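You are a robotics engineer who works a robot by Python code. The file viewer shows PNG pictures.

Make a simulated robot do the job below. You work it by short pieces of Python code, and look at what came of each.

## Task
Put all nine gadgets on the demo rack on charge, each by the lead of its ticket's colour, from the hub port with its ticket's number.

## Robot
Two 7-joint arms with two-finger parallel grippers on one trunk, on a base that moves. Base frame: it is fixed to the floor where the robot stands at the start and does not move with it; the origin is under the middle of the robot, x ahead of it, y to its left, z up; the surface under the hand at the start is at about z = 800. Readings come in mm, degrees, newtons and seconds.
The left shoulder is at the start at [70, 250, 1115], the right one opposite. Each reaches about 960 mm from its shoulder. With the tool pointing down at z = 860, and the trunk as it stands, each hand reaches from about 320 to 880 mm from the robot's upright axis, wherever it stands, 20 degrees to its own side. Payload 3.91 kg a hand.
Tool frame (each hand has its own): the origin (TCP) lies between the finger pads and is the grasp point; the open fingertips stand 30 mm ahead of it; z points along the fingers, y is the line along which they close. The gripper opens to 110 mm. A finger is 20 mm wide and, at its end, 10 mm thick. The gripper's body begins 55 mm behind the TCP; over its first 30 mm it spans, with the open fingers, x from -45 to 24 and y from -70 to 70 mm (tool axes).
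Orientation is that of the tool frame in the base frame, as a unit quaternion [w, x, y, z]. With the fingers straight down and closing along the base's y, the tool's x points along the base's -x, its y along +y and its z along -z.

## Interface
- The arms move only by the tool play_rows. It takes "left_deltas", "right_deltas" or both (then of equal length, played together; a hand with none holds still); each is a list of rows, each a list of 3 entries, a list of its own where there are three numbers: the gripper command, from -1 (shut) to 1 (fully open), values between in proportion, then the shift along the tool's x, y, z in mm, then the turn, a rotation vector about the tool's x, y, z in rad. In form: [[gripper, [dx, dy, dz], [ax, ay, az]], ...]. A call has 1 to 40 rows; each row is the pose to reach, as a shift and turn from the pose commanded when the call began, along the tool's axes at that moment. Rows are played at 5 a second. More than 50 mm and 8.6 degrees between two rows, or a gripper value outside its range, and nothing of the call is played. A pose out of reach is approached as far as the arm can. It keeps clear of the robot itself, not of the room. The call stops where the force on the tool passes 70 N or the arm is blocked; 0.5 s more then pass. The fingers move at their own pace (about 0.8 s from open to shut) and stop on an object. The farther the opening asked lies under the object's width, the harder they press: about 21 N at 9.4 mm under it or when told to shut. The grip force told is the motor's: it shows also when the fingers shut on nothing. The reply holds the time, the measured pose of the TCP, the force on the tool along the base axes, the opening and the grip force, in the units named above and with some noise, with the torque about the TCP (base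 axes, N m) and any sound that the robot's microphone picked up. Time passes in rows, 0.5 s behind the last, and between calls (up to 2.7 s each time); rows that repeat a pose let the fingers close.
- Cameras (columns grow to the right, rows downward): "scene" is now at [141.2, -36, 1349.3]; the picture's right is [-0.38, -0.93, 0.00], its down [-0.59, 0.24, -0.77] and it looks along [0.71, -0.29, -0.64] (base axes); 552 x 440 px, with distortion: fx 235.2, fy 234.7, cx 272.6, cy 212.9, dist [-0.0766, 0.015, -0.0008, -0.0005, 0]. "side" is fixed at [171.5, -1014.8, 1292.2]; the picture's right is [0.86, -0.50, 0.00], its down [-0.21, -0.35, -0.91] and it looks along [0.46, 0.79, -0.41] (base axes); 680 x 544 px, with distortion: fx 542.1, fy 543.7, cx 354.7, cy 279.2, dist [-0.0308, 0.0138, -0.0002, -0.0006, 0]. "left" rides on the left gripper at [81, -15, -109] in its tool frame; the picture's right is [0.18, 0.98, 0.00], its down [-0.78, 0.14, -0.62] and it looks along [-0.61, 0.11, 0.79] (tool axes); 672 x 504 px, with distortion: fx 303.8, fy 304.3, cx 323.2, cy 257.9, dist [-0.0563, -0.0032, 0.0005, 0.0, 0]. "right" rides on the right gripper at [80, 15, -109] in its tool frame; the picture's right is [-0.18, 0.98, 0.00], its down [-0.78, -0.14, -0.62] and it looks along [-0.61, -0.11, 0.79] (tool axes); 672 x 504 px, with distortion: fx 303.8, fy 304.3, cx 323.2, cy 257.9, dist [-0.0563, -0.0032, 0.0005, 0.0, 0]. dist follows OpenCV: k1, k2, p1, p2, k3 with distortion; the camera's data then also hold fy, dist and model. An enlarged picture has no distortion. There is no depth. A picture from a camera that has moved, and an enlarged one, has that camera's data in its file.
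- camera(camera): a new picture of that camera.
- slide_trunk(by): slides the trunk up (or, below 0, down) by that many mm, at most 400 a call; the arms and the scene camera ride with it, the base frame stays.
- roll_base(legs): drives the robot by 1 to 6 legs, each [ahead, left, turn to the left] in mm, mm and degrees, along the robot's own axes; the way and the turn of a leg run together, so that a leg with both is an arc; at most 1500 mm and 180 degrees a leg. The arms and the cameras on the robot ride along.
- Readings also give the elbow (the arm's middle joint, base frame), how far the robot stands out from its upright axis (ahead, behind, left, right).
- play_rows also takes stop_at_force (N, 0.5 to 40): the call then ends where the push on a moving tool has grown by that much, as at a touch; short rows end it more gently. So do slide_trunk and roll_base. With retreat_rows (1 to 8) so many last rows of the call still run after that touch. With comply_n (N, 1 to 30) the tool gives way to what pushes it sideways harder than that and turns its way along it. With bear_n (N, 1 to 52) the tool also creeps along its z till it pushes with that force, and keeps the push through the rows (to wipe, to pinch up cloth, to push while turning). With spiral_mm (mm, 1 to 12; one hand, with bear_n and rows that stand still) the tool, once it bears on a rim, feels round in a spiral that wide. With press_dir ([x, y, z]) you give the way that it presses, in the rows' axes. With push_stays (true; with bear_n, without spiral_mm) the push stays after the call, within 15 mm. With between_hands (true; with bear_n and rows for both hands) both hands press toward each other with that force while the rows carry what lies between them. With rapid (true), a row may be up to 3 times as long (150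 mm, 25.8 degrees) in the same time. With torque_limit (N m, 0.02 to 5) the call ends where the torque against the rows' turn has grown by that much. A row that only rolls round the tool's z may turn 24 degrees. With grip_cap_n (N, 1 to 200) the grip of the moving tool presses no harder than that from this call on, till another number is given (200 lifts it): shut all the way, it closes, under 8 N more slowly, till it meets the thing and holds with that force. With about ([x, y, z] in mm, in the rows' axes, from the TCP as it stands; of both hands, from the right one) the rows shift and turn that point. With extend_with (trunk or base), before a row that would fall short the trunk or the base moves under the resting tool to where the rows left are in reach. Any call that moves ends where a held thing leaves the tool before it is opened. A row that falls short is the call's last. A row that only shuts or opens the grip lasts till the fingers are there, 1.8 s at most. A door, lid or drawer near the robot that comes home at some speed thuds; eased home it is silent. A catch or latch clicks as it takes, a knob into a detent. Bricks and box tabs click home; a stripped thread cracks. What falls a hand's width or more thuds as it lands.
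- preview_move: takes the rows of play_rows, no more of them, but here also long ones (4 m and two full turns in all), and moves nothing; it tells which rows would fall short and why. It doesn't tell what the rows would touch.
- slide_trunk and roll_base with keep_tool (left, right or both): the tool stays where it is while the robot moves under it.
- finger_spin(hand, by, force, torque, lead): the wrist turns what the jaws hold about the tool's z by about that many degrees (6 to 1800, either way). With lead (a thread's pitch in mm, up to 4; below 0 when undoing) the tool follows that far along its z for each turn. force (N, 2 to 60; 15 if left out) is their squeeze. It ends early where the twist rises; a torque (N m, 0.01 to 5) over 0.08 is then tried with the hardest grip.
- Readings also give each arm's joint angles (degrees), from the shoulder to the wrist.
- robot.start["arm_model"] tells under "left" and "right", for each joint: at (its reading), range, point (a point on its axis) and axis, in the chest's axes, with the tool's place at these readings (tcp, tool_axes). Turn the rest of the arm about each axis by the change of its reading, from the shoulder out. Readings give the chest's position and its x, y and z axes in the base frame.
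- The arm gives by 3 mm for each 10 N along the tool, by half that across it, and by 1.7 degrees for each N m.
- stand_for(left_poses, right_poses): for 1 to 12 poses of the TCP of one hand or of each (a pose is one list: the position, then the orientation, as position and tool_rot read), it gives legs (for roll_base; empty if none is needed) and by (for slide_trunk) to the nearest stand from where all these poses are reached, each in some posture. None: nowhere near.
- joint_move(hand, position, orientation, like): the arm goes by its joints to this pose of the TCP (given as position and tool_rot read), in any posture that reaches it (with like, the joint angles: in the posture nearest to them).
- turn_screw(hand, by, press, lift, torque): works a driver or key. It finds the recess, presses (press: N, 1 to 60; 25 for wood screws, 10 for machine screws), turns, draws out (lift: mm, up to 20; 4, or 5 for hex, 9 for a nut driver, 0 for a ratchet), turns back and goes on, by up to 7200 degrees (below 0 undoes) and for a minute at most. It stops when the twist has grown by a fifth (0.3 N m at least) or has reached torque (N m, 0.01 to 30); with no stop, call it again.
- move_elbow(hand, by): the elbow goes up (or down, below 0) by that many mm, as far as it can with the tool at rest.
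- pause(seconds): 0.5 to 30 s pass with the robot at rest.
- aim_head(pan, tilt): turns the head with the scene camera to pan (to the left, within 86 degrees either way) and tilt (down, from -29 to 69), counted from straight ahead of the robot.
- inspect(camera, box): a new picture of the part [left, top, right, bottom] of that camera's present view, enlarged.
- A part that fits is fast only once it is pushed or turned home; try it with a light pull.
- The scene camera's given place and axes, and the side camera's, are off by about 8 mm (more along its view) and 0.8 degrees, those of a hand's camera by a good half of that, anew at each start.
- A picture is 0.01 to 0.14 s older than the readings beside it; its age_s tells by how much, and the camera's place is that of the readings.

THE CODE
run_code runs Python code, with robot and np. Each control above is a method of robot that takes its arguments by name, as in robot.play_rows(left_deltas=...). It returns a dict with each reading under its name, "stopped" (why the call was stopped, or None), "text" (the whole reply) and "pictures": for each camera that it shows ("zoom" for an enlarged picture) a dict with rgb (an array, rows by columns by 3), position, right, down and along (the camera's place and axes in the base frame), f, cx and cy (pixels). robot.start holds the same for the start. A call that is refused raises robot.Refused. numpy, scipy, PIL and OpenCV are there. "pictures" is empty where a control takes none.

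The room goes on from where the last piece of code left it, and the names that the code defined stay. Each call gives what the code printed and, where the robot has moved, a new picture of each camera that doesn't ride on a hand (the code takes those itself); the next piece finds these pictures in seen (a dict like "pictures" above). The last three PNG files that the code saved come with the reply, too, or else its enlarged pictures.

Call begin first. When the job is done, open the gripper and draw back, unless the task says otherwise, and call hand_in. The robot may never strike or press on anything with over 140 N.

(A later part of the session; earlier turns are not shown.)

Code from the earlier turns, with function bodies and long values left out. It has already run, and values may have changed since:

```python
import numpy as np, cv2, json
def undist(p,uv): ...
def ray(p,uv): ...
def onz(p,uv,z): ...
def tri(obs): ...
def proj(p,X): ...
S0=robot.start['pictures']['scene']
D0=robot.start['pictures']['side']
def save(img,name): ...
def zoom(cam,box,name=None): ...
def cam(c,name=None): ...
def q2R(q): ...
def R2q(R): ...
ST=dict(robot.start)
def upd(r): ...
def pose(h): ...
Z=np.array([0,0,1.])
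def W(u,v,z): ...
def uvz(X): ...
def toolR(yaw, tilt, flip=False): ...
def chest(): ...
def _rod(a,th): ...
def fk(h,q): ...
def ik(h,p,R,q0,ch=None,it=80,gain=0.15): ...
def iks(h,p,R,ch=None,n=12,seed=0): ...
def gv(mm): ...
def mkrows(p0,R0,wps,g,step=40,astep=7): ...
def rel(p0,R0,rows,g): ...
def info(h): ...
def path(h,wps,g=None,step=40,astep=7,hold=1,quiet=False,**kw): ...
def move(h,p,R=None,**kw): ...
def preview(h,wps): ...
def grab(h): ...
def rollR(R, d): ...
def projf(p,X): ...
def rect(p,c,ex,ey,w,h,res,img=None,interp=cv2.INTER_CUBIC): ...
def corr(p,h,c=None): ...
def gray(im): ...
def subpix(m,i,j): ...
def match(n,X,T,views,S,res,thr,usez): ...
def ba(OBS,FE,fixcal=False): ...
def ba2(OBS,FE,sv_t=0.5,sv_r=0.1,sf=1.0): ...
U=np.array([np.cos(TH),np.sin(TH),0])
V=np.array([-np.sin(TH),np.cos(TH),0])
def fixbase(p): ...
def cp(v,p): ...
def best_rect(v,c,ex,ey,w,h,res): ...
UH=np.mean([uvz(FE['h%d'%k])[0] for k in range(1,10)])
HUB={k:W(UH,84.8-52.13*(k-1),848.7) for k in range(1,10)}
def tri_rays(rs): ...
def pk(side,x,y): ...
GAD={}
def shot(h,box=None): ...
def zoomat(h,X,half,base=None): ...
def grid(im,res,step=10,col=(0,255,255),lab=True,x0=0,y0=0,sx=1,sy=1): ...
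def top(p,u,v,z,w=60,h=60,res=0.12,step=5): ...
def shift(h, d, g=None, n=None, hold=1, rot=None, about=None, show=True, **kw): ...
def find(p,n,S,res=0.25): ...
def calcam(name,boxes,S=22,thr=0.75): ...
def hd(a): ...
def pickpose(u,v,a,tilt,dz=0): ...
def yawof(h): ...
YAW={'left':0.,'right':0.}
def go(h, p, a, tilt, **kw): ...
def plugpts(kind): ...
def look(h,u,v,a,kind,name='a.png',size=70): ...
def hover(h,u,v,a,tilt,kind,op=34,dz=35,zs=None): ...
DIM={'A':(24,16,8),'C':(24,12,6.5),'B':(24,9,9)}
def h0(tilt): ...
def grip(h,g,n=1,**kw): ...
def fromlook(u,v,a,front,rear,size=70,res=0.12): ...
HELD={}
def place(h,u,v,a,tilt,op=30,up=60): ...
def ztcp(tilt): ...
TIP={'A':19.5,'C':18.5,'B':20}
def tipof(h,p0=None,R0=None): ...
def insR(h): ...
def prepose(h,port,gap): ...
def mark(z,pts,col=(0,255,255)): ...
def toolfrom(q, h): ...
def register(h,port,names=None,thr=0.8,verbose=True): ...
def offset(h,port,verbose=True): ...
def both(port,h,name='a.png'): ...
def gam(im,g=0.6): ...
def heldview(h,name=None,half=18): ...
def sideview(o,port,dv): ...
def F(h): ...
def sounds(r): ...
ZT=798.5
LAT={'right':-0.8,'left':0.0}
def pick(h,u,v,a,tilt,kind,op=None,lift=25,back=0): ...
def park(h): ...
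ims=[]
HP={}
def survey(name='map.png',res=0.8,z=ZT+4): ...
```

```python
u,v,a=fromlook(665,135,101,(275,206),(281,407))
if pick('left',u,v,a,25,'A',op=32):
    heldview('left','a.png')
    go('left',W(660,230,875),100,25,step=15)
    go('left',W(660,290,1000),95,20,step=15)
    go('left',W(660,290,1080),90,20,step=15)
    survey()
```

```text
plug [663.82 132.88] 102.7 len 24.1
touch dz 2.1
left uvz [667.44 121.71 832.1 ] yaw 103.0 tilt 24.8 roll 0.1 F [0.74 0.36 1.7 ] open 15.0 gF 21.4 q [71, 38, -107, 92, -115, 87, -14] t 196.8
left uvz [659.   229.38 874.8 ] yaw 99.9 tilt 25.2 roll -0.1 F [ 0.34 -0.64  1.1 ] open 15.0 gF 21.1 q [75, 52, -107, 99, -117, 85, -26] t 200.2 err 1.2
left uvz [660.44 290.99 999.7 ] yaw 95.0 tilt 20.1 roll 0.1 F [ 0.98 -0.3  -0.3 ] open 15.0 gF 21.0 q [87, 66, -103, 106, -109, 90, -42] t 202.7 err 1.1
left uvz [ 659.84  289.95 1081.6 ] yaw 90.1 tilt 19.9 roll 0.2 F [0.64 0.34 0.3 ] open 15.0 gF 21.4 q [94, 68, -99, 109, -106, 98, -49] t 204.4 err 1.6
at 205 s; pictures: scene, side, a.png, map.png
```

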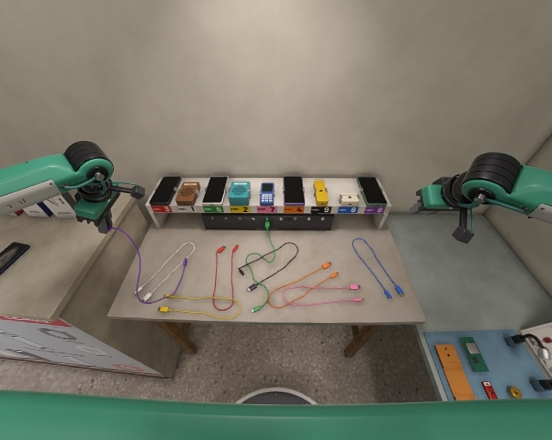

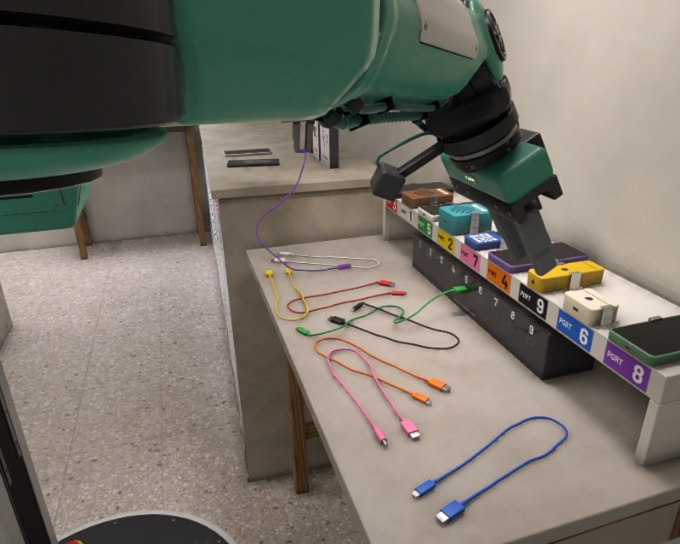

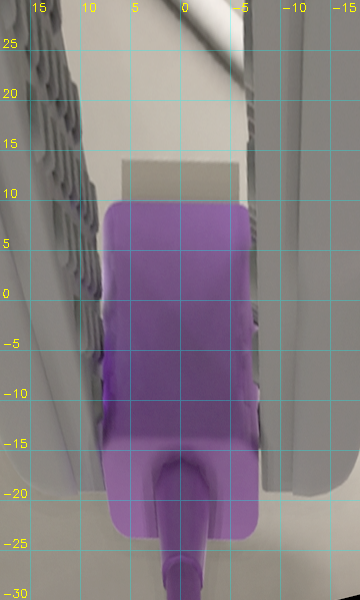

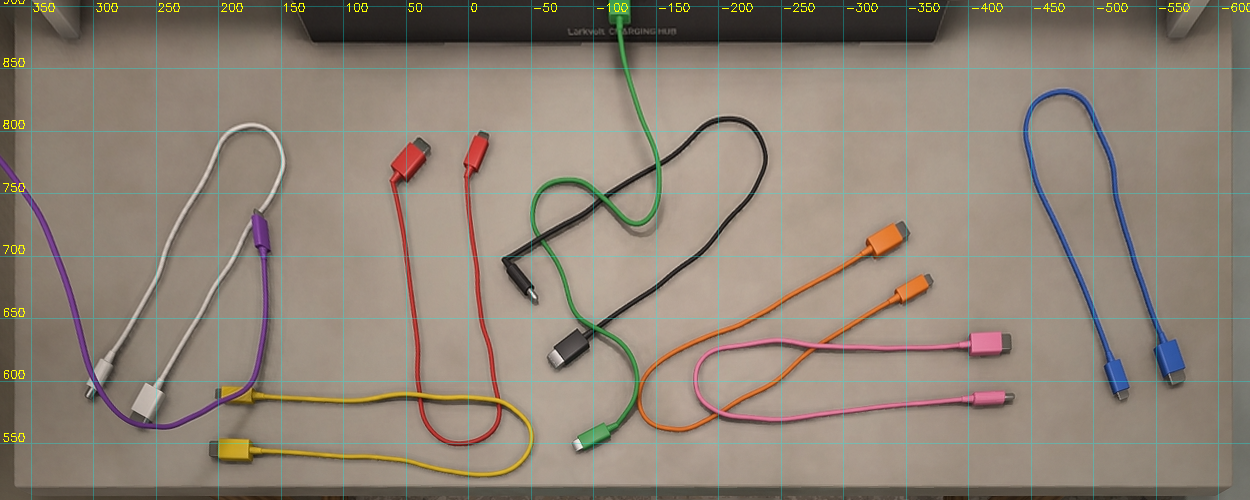

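```python
def adj(h,front,lat=None):
    H=HELD[h];H['c']=H['c']+H['f']*(front-12)
    if lat is not None:H['c'][1]+=lat
adj('left',9.8,0.1)
go('left',W(690,60,1060),20,25,step=20)
r=upd(robot.roll_base(legs=[[0,0,-20]]));print(r['stopped'],ST['robot x, y, heading'],info('left'));YAW['left']=0;YAW['right']=-20
upd(robot.aim_head(pan=20,tilt=45))
def approach(h,port,via=True):
    if via:
        p,R=prepose(h,port,45);move(h,p+Z*25,R,step=20,quiet=True)
    p,R=prepose(h,port,10);move(h,p,R,step=10);YAW[h]=0
def align(h,port,gap=4,tol=0.3):
    for i in range(4):
        e,ang=offset(h,port,verbose=False);print('to go',e,'turn',ang)
        if abs(e[1])<tol and abs(e[2])<tol and abs(e[0]-gap)<1 and np.abs(ang).max()<0.6: break
        H=HELD[h];shift(h,(e[0]-gap,e[1],e[2]),rot=ang if np.abs(ang).max()>0.4 else None,about=H['c']+H['f']*TIP[H['kind']],hold=2,show=False)
    return e
def aimview(h,port,name='a.png'):
    z,im=heldview(h);(p0,R0),x=register(h,port);z=corr(zoomat(h,port-U*8,22),h,x)
    b=grid(gam(rect(z,port,-V,-Z,50,48,0.08)),0.08,step=5,sx=-1,sy=-1)
    save(np.hstack([im,b]),name)
go('left',W(740,-270,960),0,25,step=20)
approach('left',HUB[8]);e=align('left',HUB[8]);aimview('left',HUB[8])
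```

```text
left uvz [ 691.34   59.6  1060.2 ] yaw 20.1 tilt 25.1 roll -0.2 F [-0.23 -0.36 -0.2 ] open 15.0 gF 20.7 q [90, 49, -99, 120, -120, 83, -85] t 207.8 err 1.4
None [93.0, -188.9, -31.3] left uvz [ 733.95 -142.46 1059.9 ] yaw 0.3 tilt 25.1 roll -0.4 F [-0.89  0.32 -0.2 ] open 15.0 gF 20.9 q [90, 49, -99, 120, -120, 83, -85] t 209.5
left uvz [ 740.87 -270.07  959.5 ] yaw 0.1 tilt 25.2 roll 0.0 F [0.66 0.24 0.2 ] open 15.0 gF 21.0 q [81, 28, -102, 102, -127, 80, -79] t 213.3 err 1.0
left uvz [ 833.01 -278.17  877.3 ] yaw 0.1 tilt 25.0 roll -0.1 F [-0.22  0.57 -0.6 ] open 15.0 gF 20.9 q [75, 23, -103, 80, -128, 67, -90] t 216.1 err 2.3
to go [10.2  -0.29 -0.89] turn [-0.05 -0.12 -0.07]
to go [4.56 0.99 0.01] turn [-0.02 -0.1  -0.03]
to go [ 3.68 -0.46 -1.11] turn [-0.05 -0.02 -0.08]
to go [ 3.99 -0.33  0.93] turn [-0.03 -0.07 -0.06]
reg ['h5', 'h6', 'h7', 'h9', 'p6', 'p7', 'p9'] [-0.42 -0.7   0.18  0.14  0.25  0.16] 0.33
at 219 s; pictures: scene, side, a.png
```

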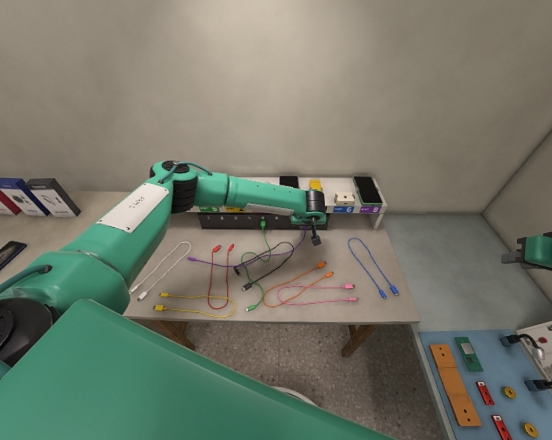

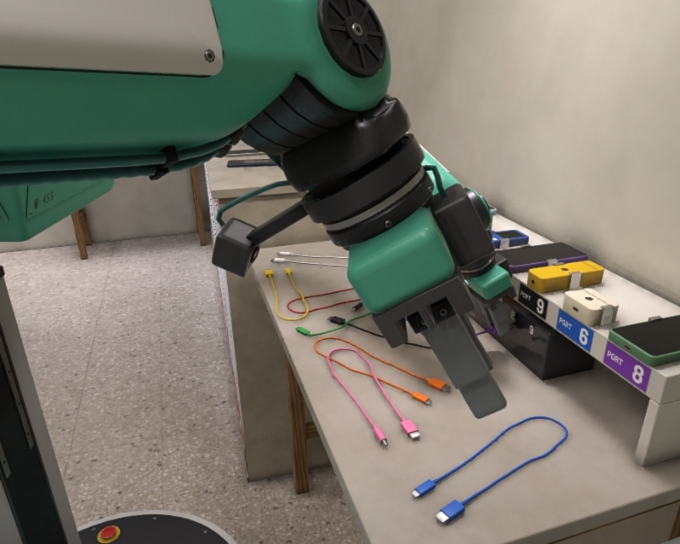

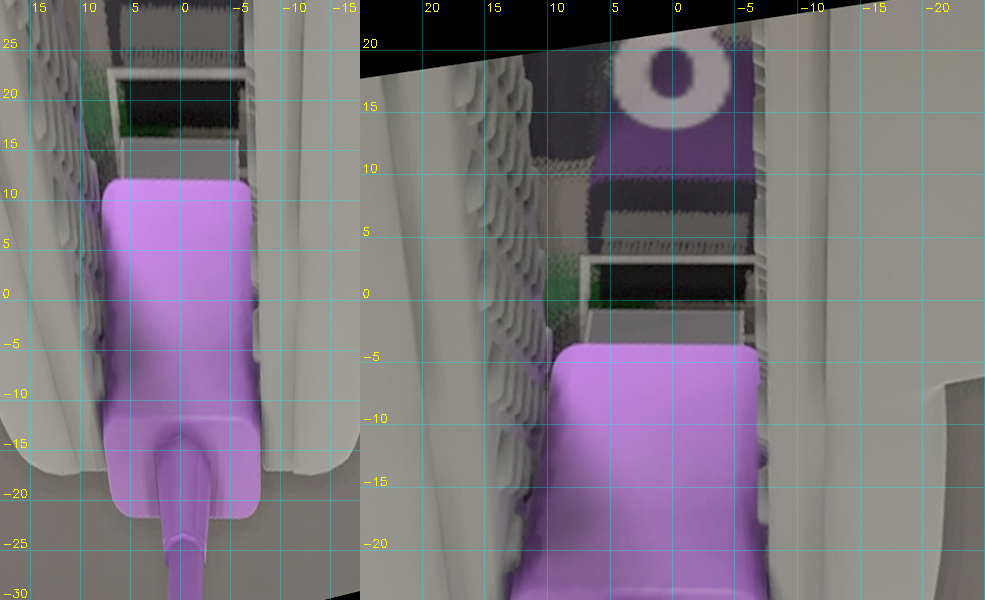

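```python
def heard(r): return [l for l in r['text'].split('\n') if 'heard' in l.lower()]
def push(h,port,gap,fmax=14.5,first=2.5,depth=None):
    log=[];snap=False
    r=shift(h,(gap+first,0,0),n=6,hold=3,show=False);d=first;log.append((d,*F(h).round(1).tolist()));snap|=bool(heard(r))
    if F(h)[0]<-5.0 and not snap:
        print('early force',log);offset(h,port);return False
    while d<16:
        s=1.5 if F(h)[0]>-12 else 0.8
        r=shift(h,(s,0,0),hold=3,show=False);d+=s;log.append((round(d,1),*F(h).round(1).tolist()))
        if heard(r): snap=True;log.append(heard(r))
        if F(h)[0]<-fmax or r['stopped']: break
    print(log);e,ang=offset(h,port,verbose=False);print('to go',e,'snap',snap)
    return snap
def release(h,port,pull=2.2,op=28,out=(-15,0,30)):
    shift(h,(F(h)[0]/2.6,0,0),hold=3,show=False);log=[F(h)[0].round(1)]
    for i in range(5):
        if F(h)[0]>pull: break
        r=shift(h,(-0.8,0,0),hold=3,show=False);log.append(F(h)[0].round(1))
        if heard(r): log.append(heard(r))
    e,ang=offset(h,port,verbose=False);print('pull',[float(x) if not isinstance(x,list) else x for x in log],'to go',e)
    shift(h,(max(F(h)[0],0)/2.6,0,0),hold=1,show=False)
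    r=grip(h,gv(op),n=4);sounds(r)
    r=shift(h,out,n=5,show=False);sounds(r)
    z=zoomat(h,port-U*12,26);return gam(z['rgb'][::-1,::-1][:500:1],0.7)
def align(h,port,gap=4,tol=0.55):
    for i in range(6):
        e,ang=offset(h,port,verbose=False);print('to go',e,'turn',ang)
        if (abs(e[1])<tol and abs(e[2])<tol and abs(e[0]-gap)<1.5 and np.abs(ang).max()<0.7) or i==5: break
        k=1 if i==0 else 0.6
        H=HELD[h];shift(h,((e[0]-gap),k*e[1],k*e[2]),rot=ang if np.abs(ang).max()>0.4 else None,about=H['c']+H['f']*TIP[H['kind']],hold=2,show=False)
    return e
e=align('left',HUB[8])
if push('left',HUB[8],e[0]):
    im=release('left',HUB[8]);save(cv2.resize(im,None,fx=.6,fy=.6),'a.png')
    park('left');survey()
else: aimview('left',HUB[8])
```

```text
to go [ 4.4   0.05 -0.09] turn [-0.06  0.01 -0.08]
early force [(2.5, -6.6, 1.7, 0.1)]
reg ['h5', 'h6', 'h7', 'h9', 'p6', 'p7', 'p9'] [-0.16 -0.68 -0.33  0.12  0.31  0.04] 0.36
to go [-0.75  0.51 -0.4 ] turn [-0.2  -0.61 -0.03]
reg ['h5', 'h6', 'h7', 'h9', 'p6', 'p7', 'p9'] [-0.16 -0.68 -0.33  0.12  0.3   0.04] 0.36
at 221 s; pictures: scene, side, a.png
```

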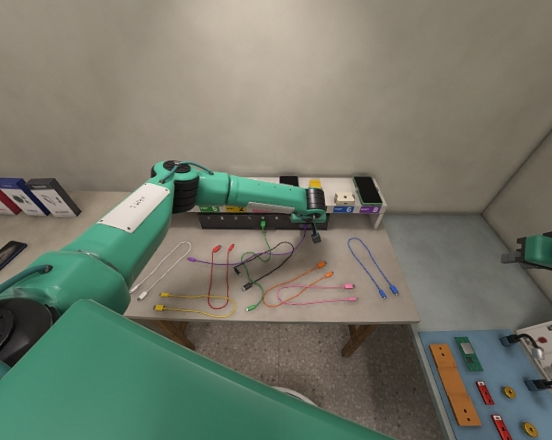

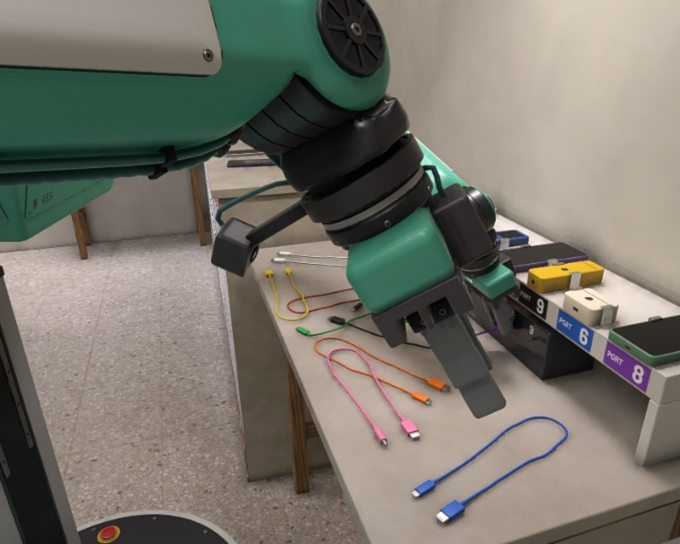

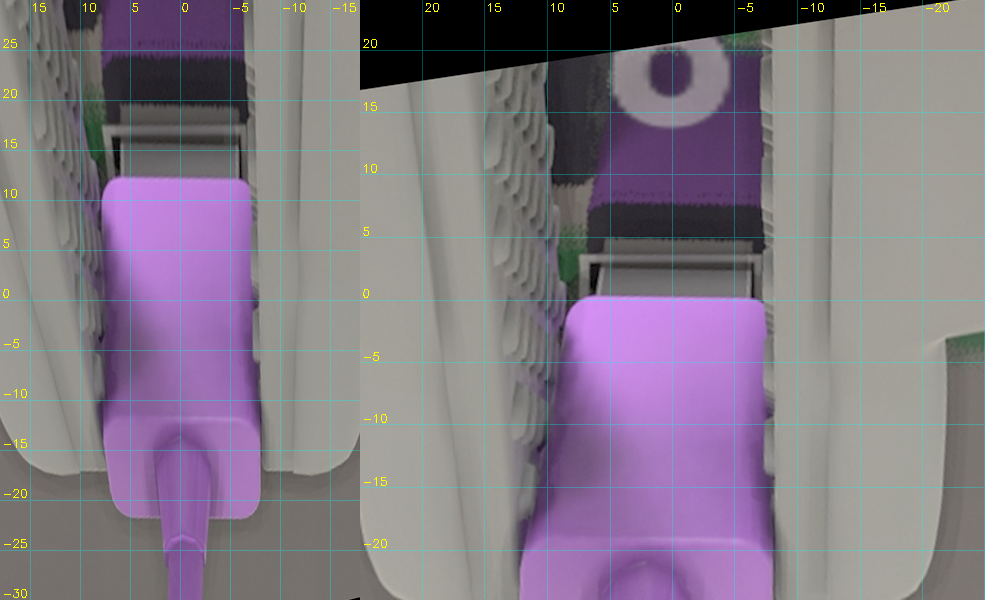

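```python
def push(h,port,gap,fmax=15,first=2.5,dmax=17):
    log=[];snap=False
    r=shift(h,(gap+first,0,0),n=5,hold=3,show=False);d=first;log.append((d,*F(h).round(1).tolist()));snap|=bool(heard(r))
    while d<dmax and F(h)[0]>-fmax:
        s=1.5 if F(h)[0]>-12 else 0.8
        r=shift(h,(s,0,0),hold=3,show=False);d+=s;log.append((round(d,1),*F(h).round(1).tolist()))
        if heard(r): snap=True;log.append(heard(r))
        if r['stopped']: print(r['stopped']);break
    print(log);e,ang=offset(h,port,verbose=False);print('to go',e,'snap',snap)
    return snap
if push('left',HUB[8],0,first=1.5):
    im=release('left',HUB[8]);save(cv2.resize(im,None,fx=.6,fy=.6),'a.png')
    park('left');survey()
else: aimview('left',HUB[8])
```

```text
[(1.5, -6.6, 1.5, 0.6), (3.0, -8.4, 1.3, 0.8), (4.5, -11.1, 2.1, 1.1), (6.0, -12.9, 1.5, 0.9), (6.8, -9.2, 1.3, 0.7), (8.3, -10.2, 1.4, -1.5), ['heard: snap'], (9.8, -11.8, 1.3, -1.4), (11.3, -14.5, 2.1, 0.2), (12.1, -17.4, 3.4, 1.8)]
to go [-7.37  0.37 -0.34] snap True
pull [-4.3, -2.3, 0.4, 2.4] to go [-7.34  0.32 -0.38]
at 242 s; pictures: scene, side, a.png, map.png
```

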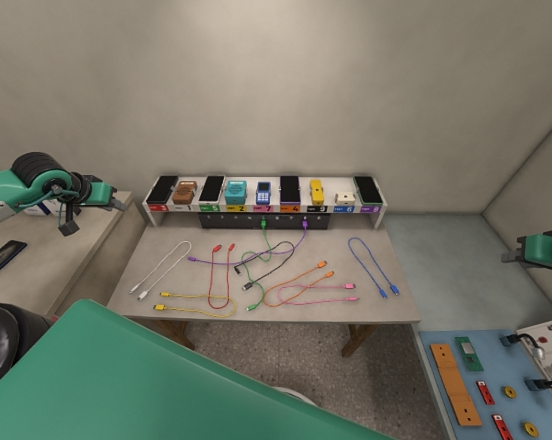

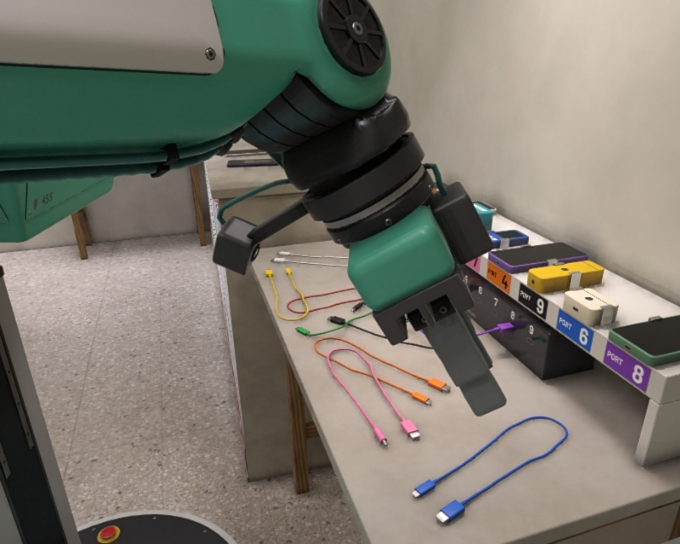

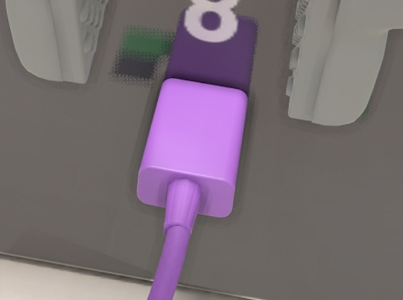

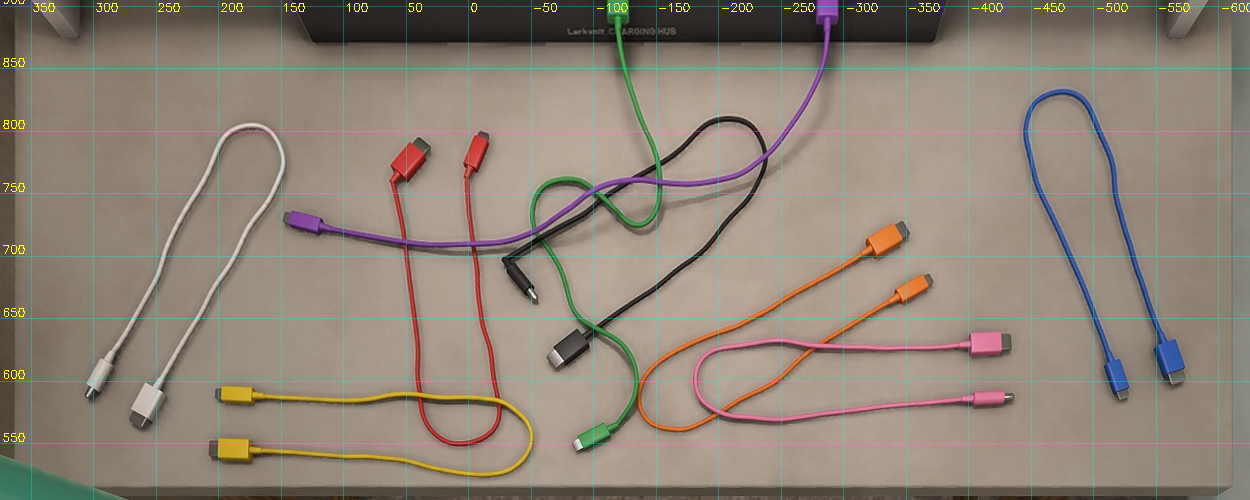

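```python
z=hover('left',728,131,77,20,'C',op=30)
```

```text
left uvz [725.19 122.62 865.7 ] yaw 77.4 tilt 20.1 roll -0.1 F [ 0.88  0.7  -0.4 ] open 29.9 gF 0.1 q [77, 67, -113, 107, -119, 75, -33] t 246.4 err 1.6
at 246 s; pictures: scene, side, a.png
```

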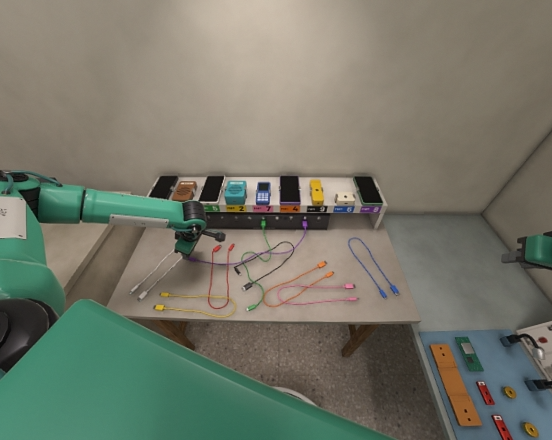

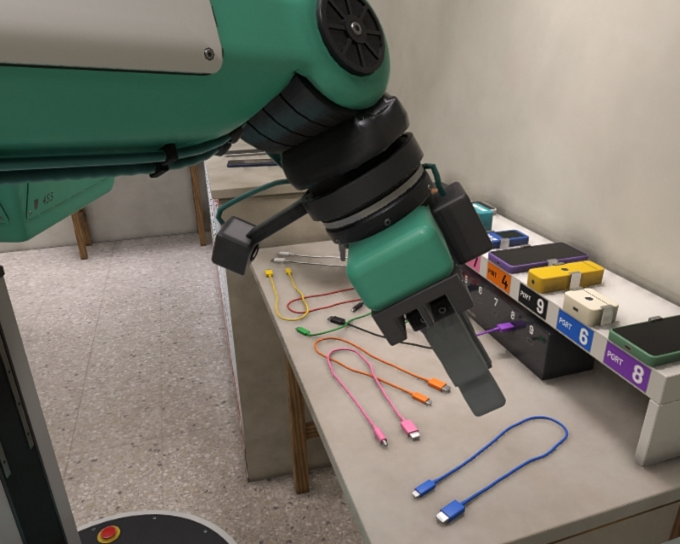

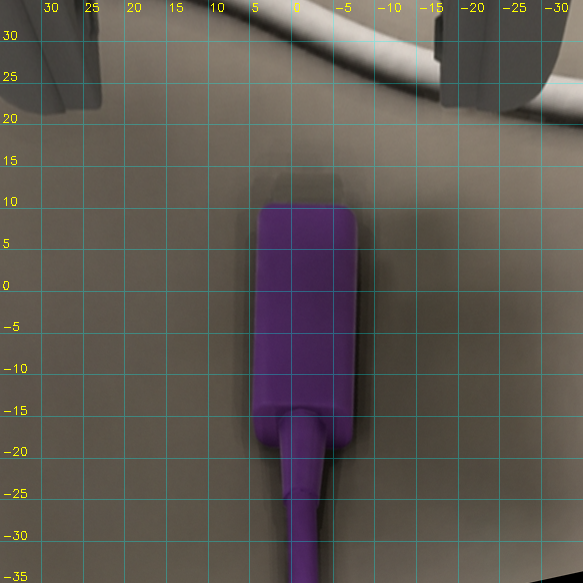

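```python
TIP['C']=17.6;DIM['C']=(24,12,6.4)
u,v,a=fromlook(728,131,77,(307,205),(303,408))
if pick('left',u,v,a,20,'C',op=28,back=1.0):
    heldview('left','a.png')
    go('left',W(720,60,960),60,20,step=20)
    go('left',W(720,-250,1020),0,20,step=20)
    p,R=prepose('left',GAD[9],-8);print(preview('left',[(p,R)]))
    print(ik('left',p,R,ST['left_joint angles']))
print(uvz(onz(HP[-55],(322,194),756)),uvz(onz(HP[-55],(348,130),1000)),uvz(onz(HP[-55],(256,137),756)),uvz(ST['right_elbow']),uvz(pose('right')[0]))
```

```text
plug [729.22 128.81] 75.9 len 24.4
touch dz 2.1
left uvz [726.68 118.94 832.8 ] yaw 75.9 tilt 19.7 roll 0.2 F [0.49 0.1  0.9 ] open 10.9 gF 20.8 q [74, 65, -113, 104, -121, 72, -33] t 252.9
left uvz [717.64  57.47 962.1 ] yaw 60.1 tilt 20.1 roll -0.0 F [-0.49 -0.1   0.6 ] open 10.9 gF 20.6 q [84, 67, -107, 118, -118, 85, -44] t 256.0 err 4.0
left uvz [ 720.62 -247.66 1020.3 ] yaw -0.2 tilt 20.0 roll 0.2 F [-0.3   0.45 -0.9 ] open 10.9 gF 21.3 q [88, 32, -101, 109, -116, 82, -80] t 261.0 err 2.4
every row is in reach
(array([  79.04,  -22.85,  -96.7 ,   11.2 , -106.94,   68.49, -121.16]), np.float64(3.04346265242614e-13), 0.15415283517584655, array([ 496.24, -342.6 , 1215.46]))
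[ 484.14 -938.88  756.  ] [  486.42 -1087.69  1000.  ] [ 1004.38 -1121.43   756.  ] [  99.29 -825.13 1309.3 ] [ 529.73 -700.86 1109.2 ]
at 261 s; pictures: scene, side, a.png
```

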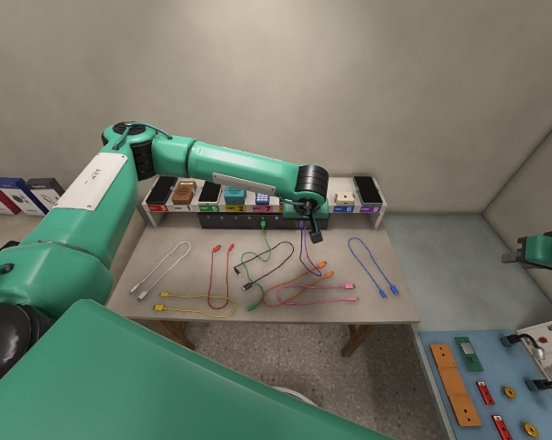

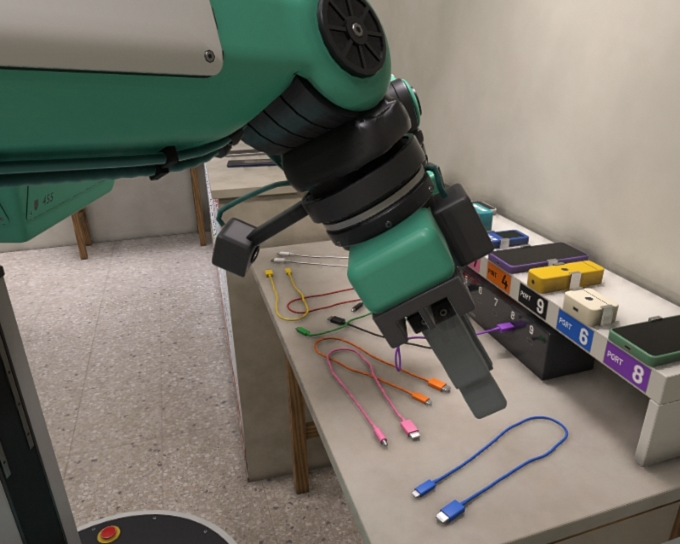

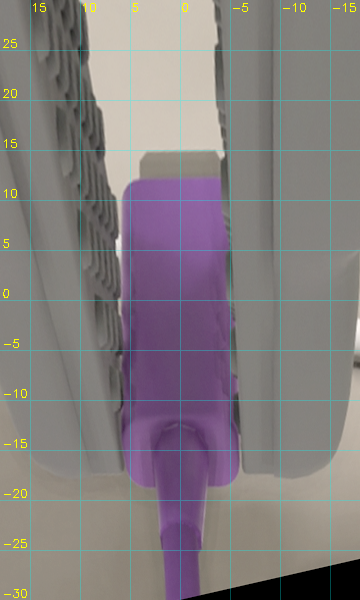

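```python
adj('left',12.2,0.0)
r=upd(robot.roll_base(legs=[[0,0,-12],[50,0,0]]));print(r['stopped'],ST['robot x, y, heading'],info('left'));YAW['right']=-32
upd(robot.aim_head(pan=32,tilt=47))
for k in GAD: g=uvz(GAD[k]);GAD[k]=W(UH,g[1],g[2])
go('left',W(760,-490,1000),0,20,step=20)
approach('left',GAD[9]);e=align('left',GAD[9]);aimview('left',GAD[9])
```

```text
None [132.3, -222.8, -43.4] left uvz [ 733.84 -399.89 1018.3 ] yaw -12.4 tilt 19.9 roll 0.1 F [-0.04  0.2   0.3 ] open 10.9 gF 21.2 q [88, 32, -101, 108, -116, 82, -80] t 263.2
left uvz [ 758.12 -488.09  999.4 ] yaw 0.1 tilt 19.7 roll -0.1 F [ 0.12 -0.08  0.1 ] open 10.9 gF 20.2 q [86, 18, -100, 88, -114, 84, -75] t 265.9 err 2.8
left uvz [ 833.69 -514.09  971.4 ] yaw 0.1 tilt 20.1 roll 0.1 F [-0.71  0.46  0.1 ] open 10.9 gF 20.8 q [83, 14, -100, 71, -113, 77, -86] t 268.4 err 2.2
to go [ 9.82 -0.69 -1.81] turn [0.01 0.21 0.11]
to go [5.01 1.05 0.88] turn [-0.07  0.23  0.06]
to go [ 4.22 -0.02 -0.16] turn [-0.03  0.27 -0.02]
reg ['h9', 'p9', 't7', 't8'] [-1.64 -0.08 -0.46  0.01 -0.14  0.01] 0.17
at 270 s; pictures: scene, side, a.png
```

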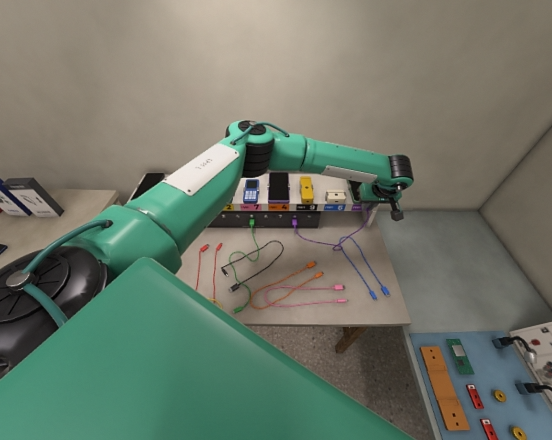

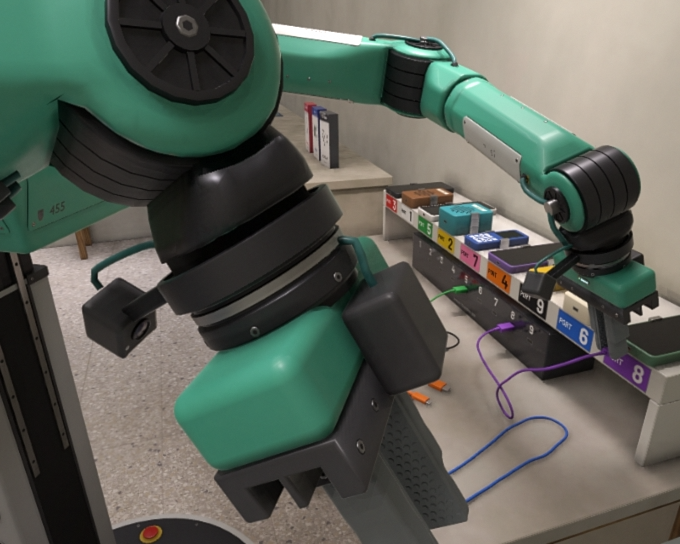

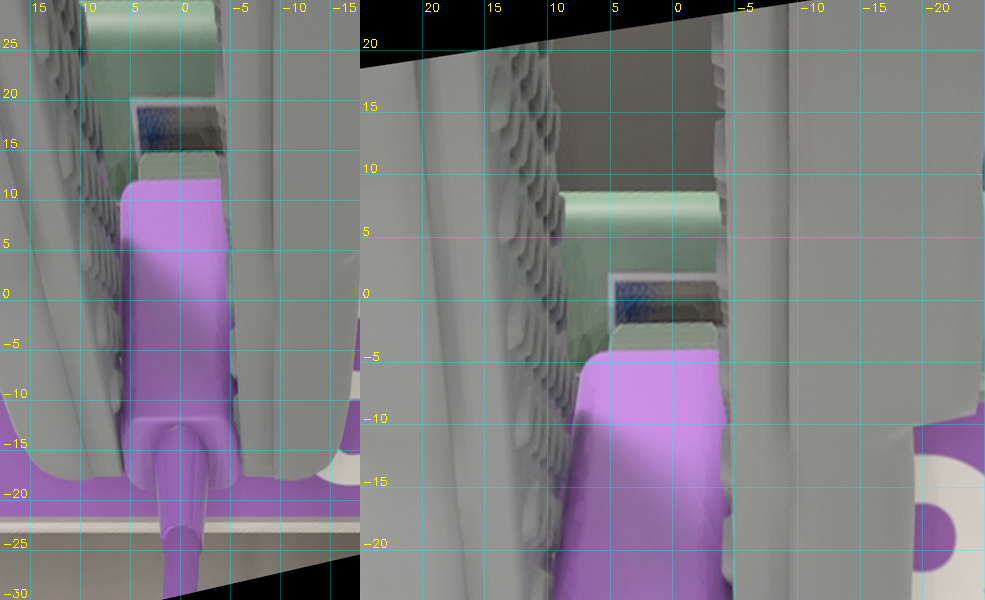

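```python
def finish(h,port,e,**kw):
    if push(h,port,e[0],**kw):
        im=release(h,port);save(cv2.resize(im,None,fx=.6,fy=.6),'a.png');return True
    aimview(h,port);return False
shift('left',(0,-0.3,-0.4),hold=1,show=False)
ok=finish('left',GAD[9],e,dmax=13,fmax=14)
```

```text
[(2.5, -6.3, -1.0, 2.2), (4.0, -7.4, 0.5, 1.8), (5.5, -8.1, 1.5, 2.6), (7.0, -5.9, -0.0, 0.6), ['heard: snap'], (8.5, -8.1, 0.7, 2.5), (10.0, -10.0, 2.1, 2.8), (11.5, -13.2, 1.9, 2.7), (12.3, -14.8, 2.1, 2.8)]
to go [-6.12  0.59  0.41] snap True
pull [-6.2, -2.7, -0.8, 1.0, 4.0] to go [-6.02  0.44  0.32]
at 286 s; pictures: scene, side, a.png
```

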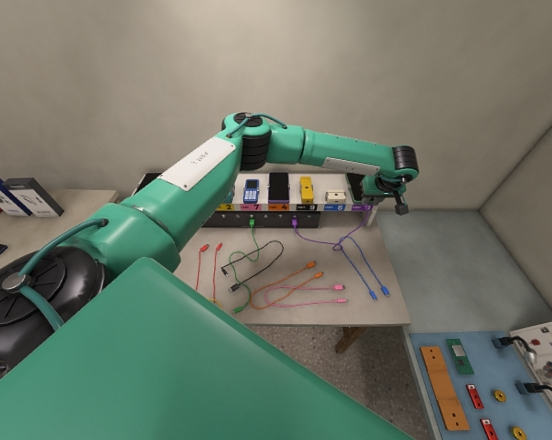

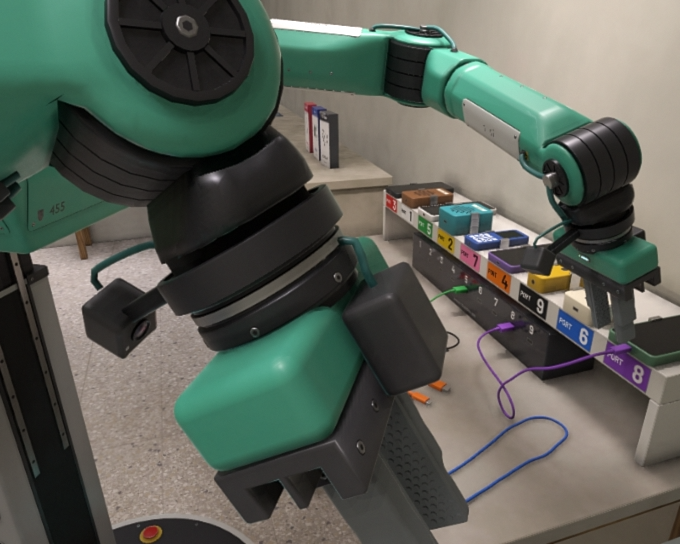

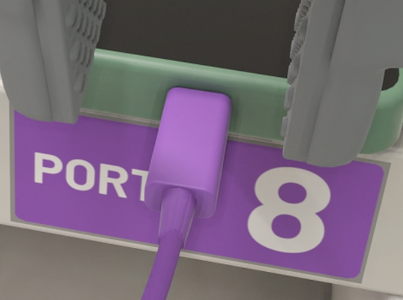

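```python
go('left',W(740,-450,1100),0,25,step=25);go('left',W(720,-250,1110),-15,28,step=30)
r=upd(robot.roll_base(legs=[[0,0,31.5],[-10,50,0]]));print(r['stopped'],ST['robot x, y, heading'],uvz(ST['chest position']));YAW['right']=0;YAW['left']=15
upd(robot.aim_head(pan=0,tilt=47))
park('left');park('right');survey()
```

```text
left uvz [ 741.43 -451.03 1100.4 ] yaw -0.4 tilt 24.8 roll 0.3 F [-0.12  0.59  0.2 ] open 28.2 gF 0.0 q [94, 23, -97, 101, -111, 92, -71] t 288.2 err 1.8
left uvz [ 720.35 -247.82 1110.4 ] yaw -15.1 tilt 28.0 roll -0.2 F [-0.04 -0.31 -0.2 ] open 28.2 gF 0.0 q [97, 56, -99, 134, -118, 88, -83] t 290.3 err 2.2
None [133.6, -170.0, -12.0] [ 168.15 -137.22 1287.1 ]
at 298 s; pictures: scene, side, map.png
```

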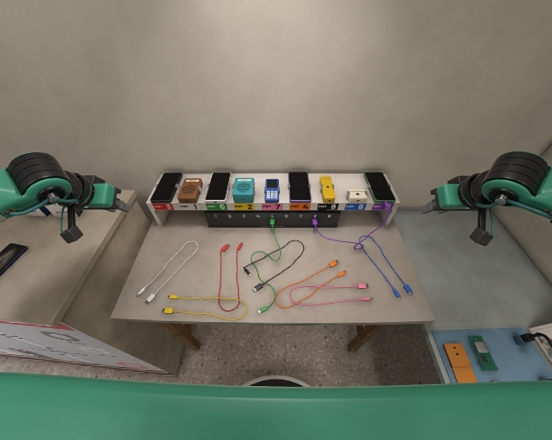

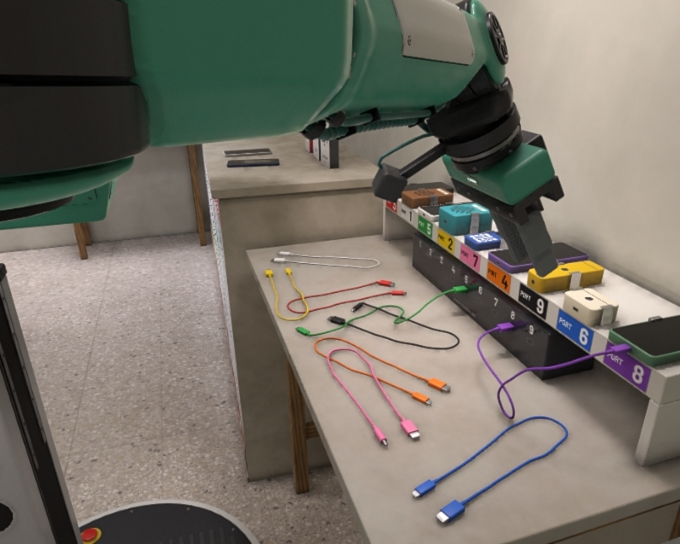

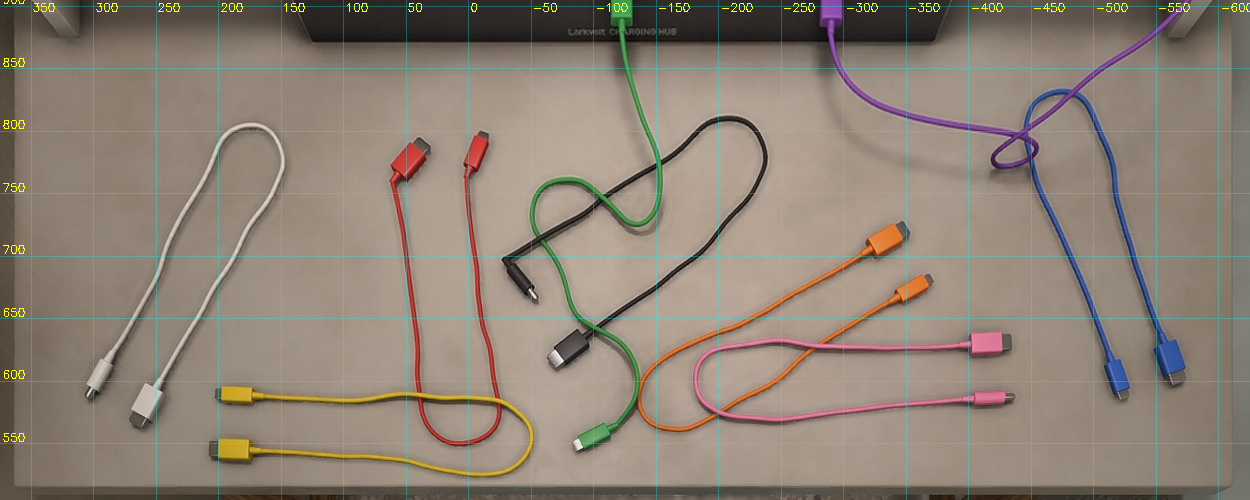

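```python
p,R=pickpose(582,258,149,25,0);q,e_,m,el=ik('left',p,R,[70,50,-105,95,-100,88,10]);print(q.round(),e_,m,uvz(el))
z=hover('left',582,258,149,25,'A',op=34,zs=120)
print(uvz(ST['left_elbow']))
```

```text
[  63.   59.  -98.  101. -105.   86.   16.] 1.7995594970250397e-13 28.701071815285573 [ 433.68  441.83 1180.94]
left uvz [591.73 250.38 863.9 ] yaw 148.8 tilt 24.9 roll -0.2 F [-0.18  0.37  1.  ] open 34.0 gF 0.1 q [63, 61, -94, 105, -104, 91, 16] t 305.8 err 2.0
[ 420.88  450.49 1190.8 ]
at 306 s; pictures: scene, side, a.png
```

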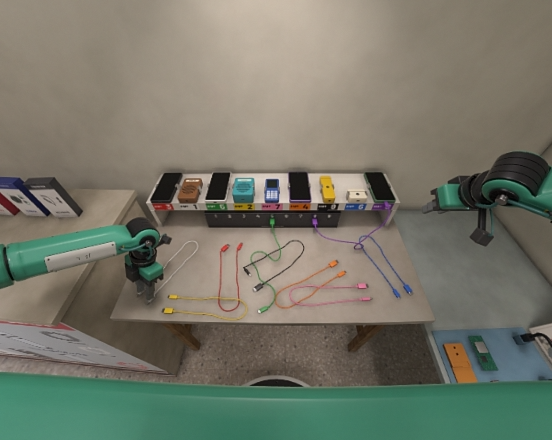

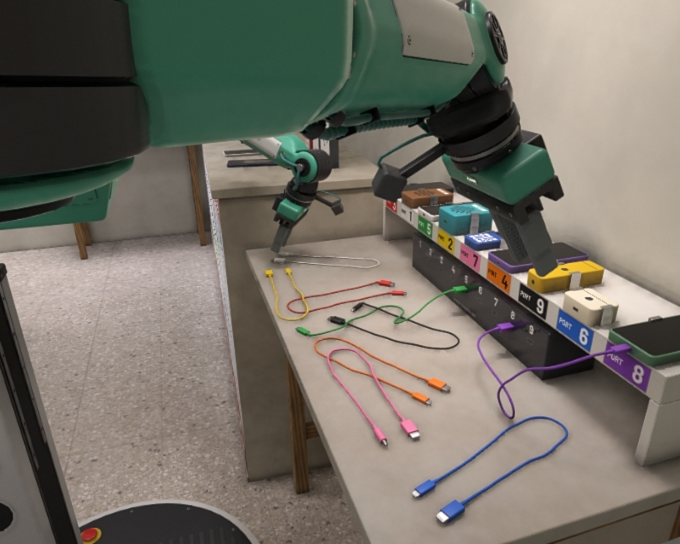

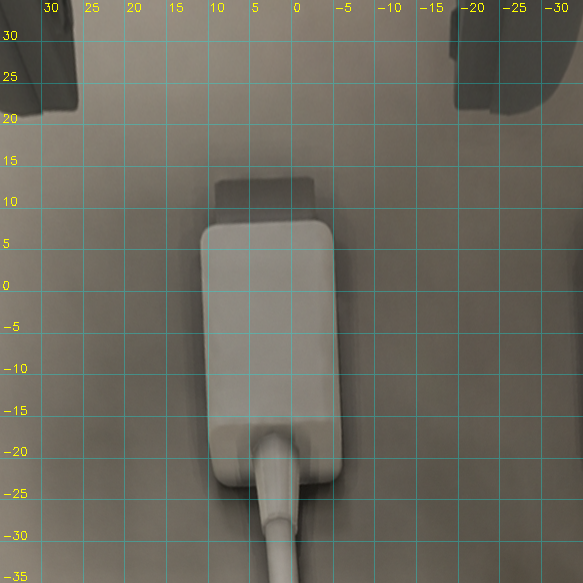

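```python
u,v,a=fromlook(582,258,149,(266,222),(274,423))
if pick('left',u,v,a,25,'A',op=32,back=1):
    go('left',W(640,200,930),110,25,step=20,quiet=True)
    go('left',W(760,100,920),0,25,step=20)
    approach('left',HUB[1]);aimview('left',HUB[1])
```

```text
plug [583.94 253.89] 151.3 len 24.1
touch dz 1.2
left uvz [596.32 246.03 831.1 ] yaw 150.9 tilt 25.2 roll 0.0 F [ 1.16 -0.16  1.6 ] open 14.9 gF 21.7 q [61, 59, -96, 101, -104, 87, 17] t 312.6
left uvz [760.5 100.  922.2] yaw 0.2 tilt 25.2 roll 0.1 F [0.99 1.13 0.  ] open 14.9 gF 21.2 q [82, 49, -110, 109, -131, 59, -104] t 320.1 err 2.3
left uvz [827.96  84.86 876.  ] yaw -0.2 tilt 25.3 roll 0.4 F [ 0.36 -0.74  1.8 ] open 14.9 gF 21.4 q [78, 40, -110, 92, -128, 52, -108] t 322.7 err 1.5
reg ['h1', 'h2', 'h3', 'p2', 'p3'] [-0.18 -1.36 -0.48  0.03  0.05  0.13] 0.25
at 324 s; pictures: scene, side, a.png
```

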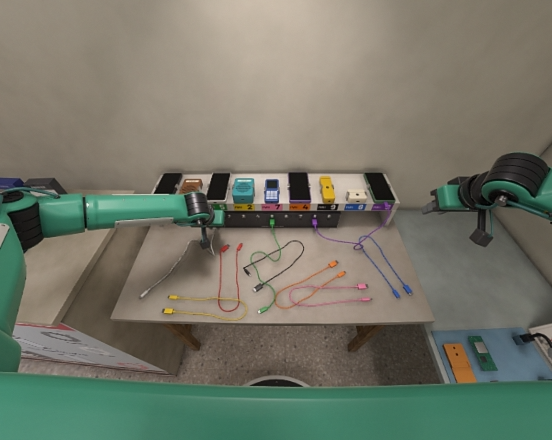

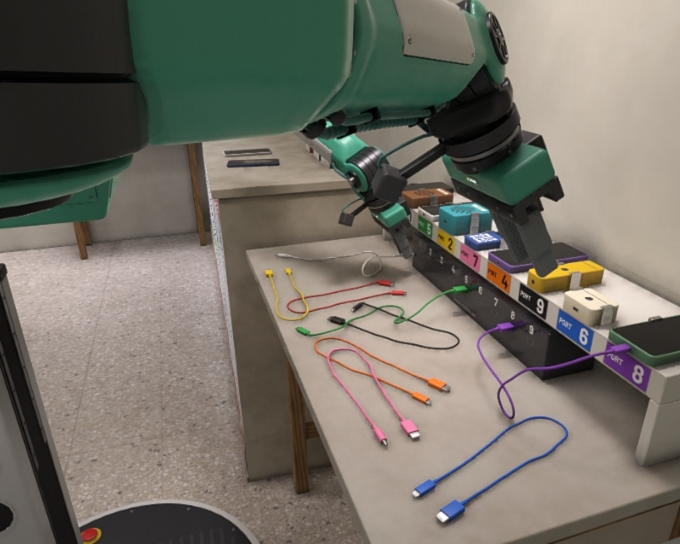

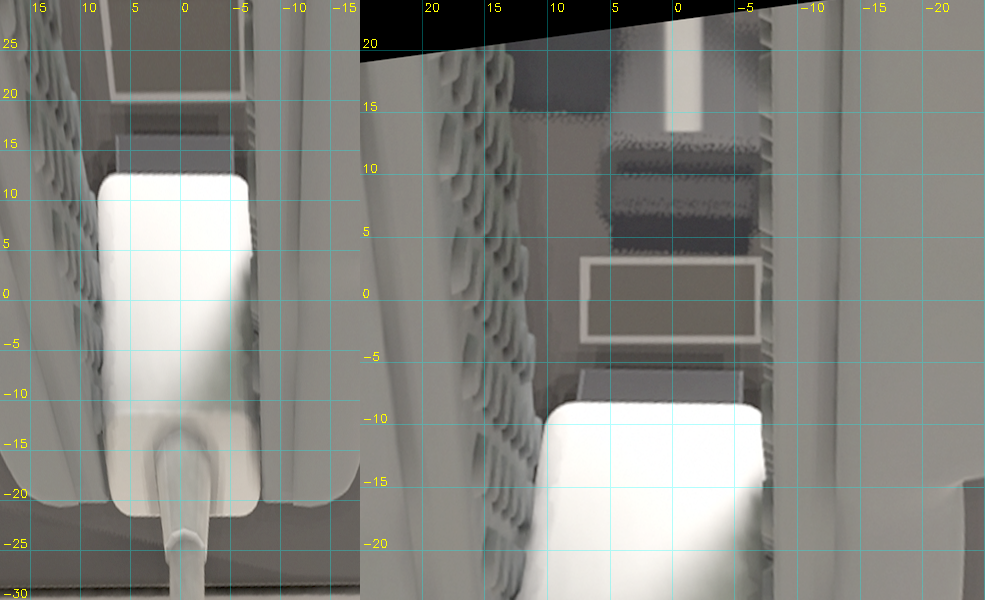

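```python
adj('left',12.6,0.6)
e=align('left',HUB[1])
if finish('left',HUB[1],e): park('left');survey()
```

```text
to go [11.25  0.17  0.5 ] turn [-0.34  0.24  0.2 ]
to go [ 3.94 -0.25  0.42] turn [-0.33  0.4   0.2 ]
[(2.5, -3.6, 0.1, 2.8), (4.0, -4.2, 0.4, 0.7), (5.5, -6.4, 0.1, 1.6), (7.0, -8.1, -0.9, 0.4), (8.5, -10.7, -0.4, 1.2), (10.0, -10.2, 0.3, 3.5), (11.5, -10.0, 0.7, 3.4), ['heard: snap'], (13.0, -10.6, 1.7, 2.6), (14.5, -11.1, 0.4, 2.5), (16.0, -16.1, 0.1, 2.8)]
to go [-7.85 -0.55  0.09] snap True
pull [-1.3, 0.1, -0.3, 1.7, 4.6] to go [-7.8  -0.58 -0.06]
at 354 s; pictures: scene, side, a.png, map.png
```

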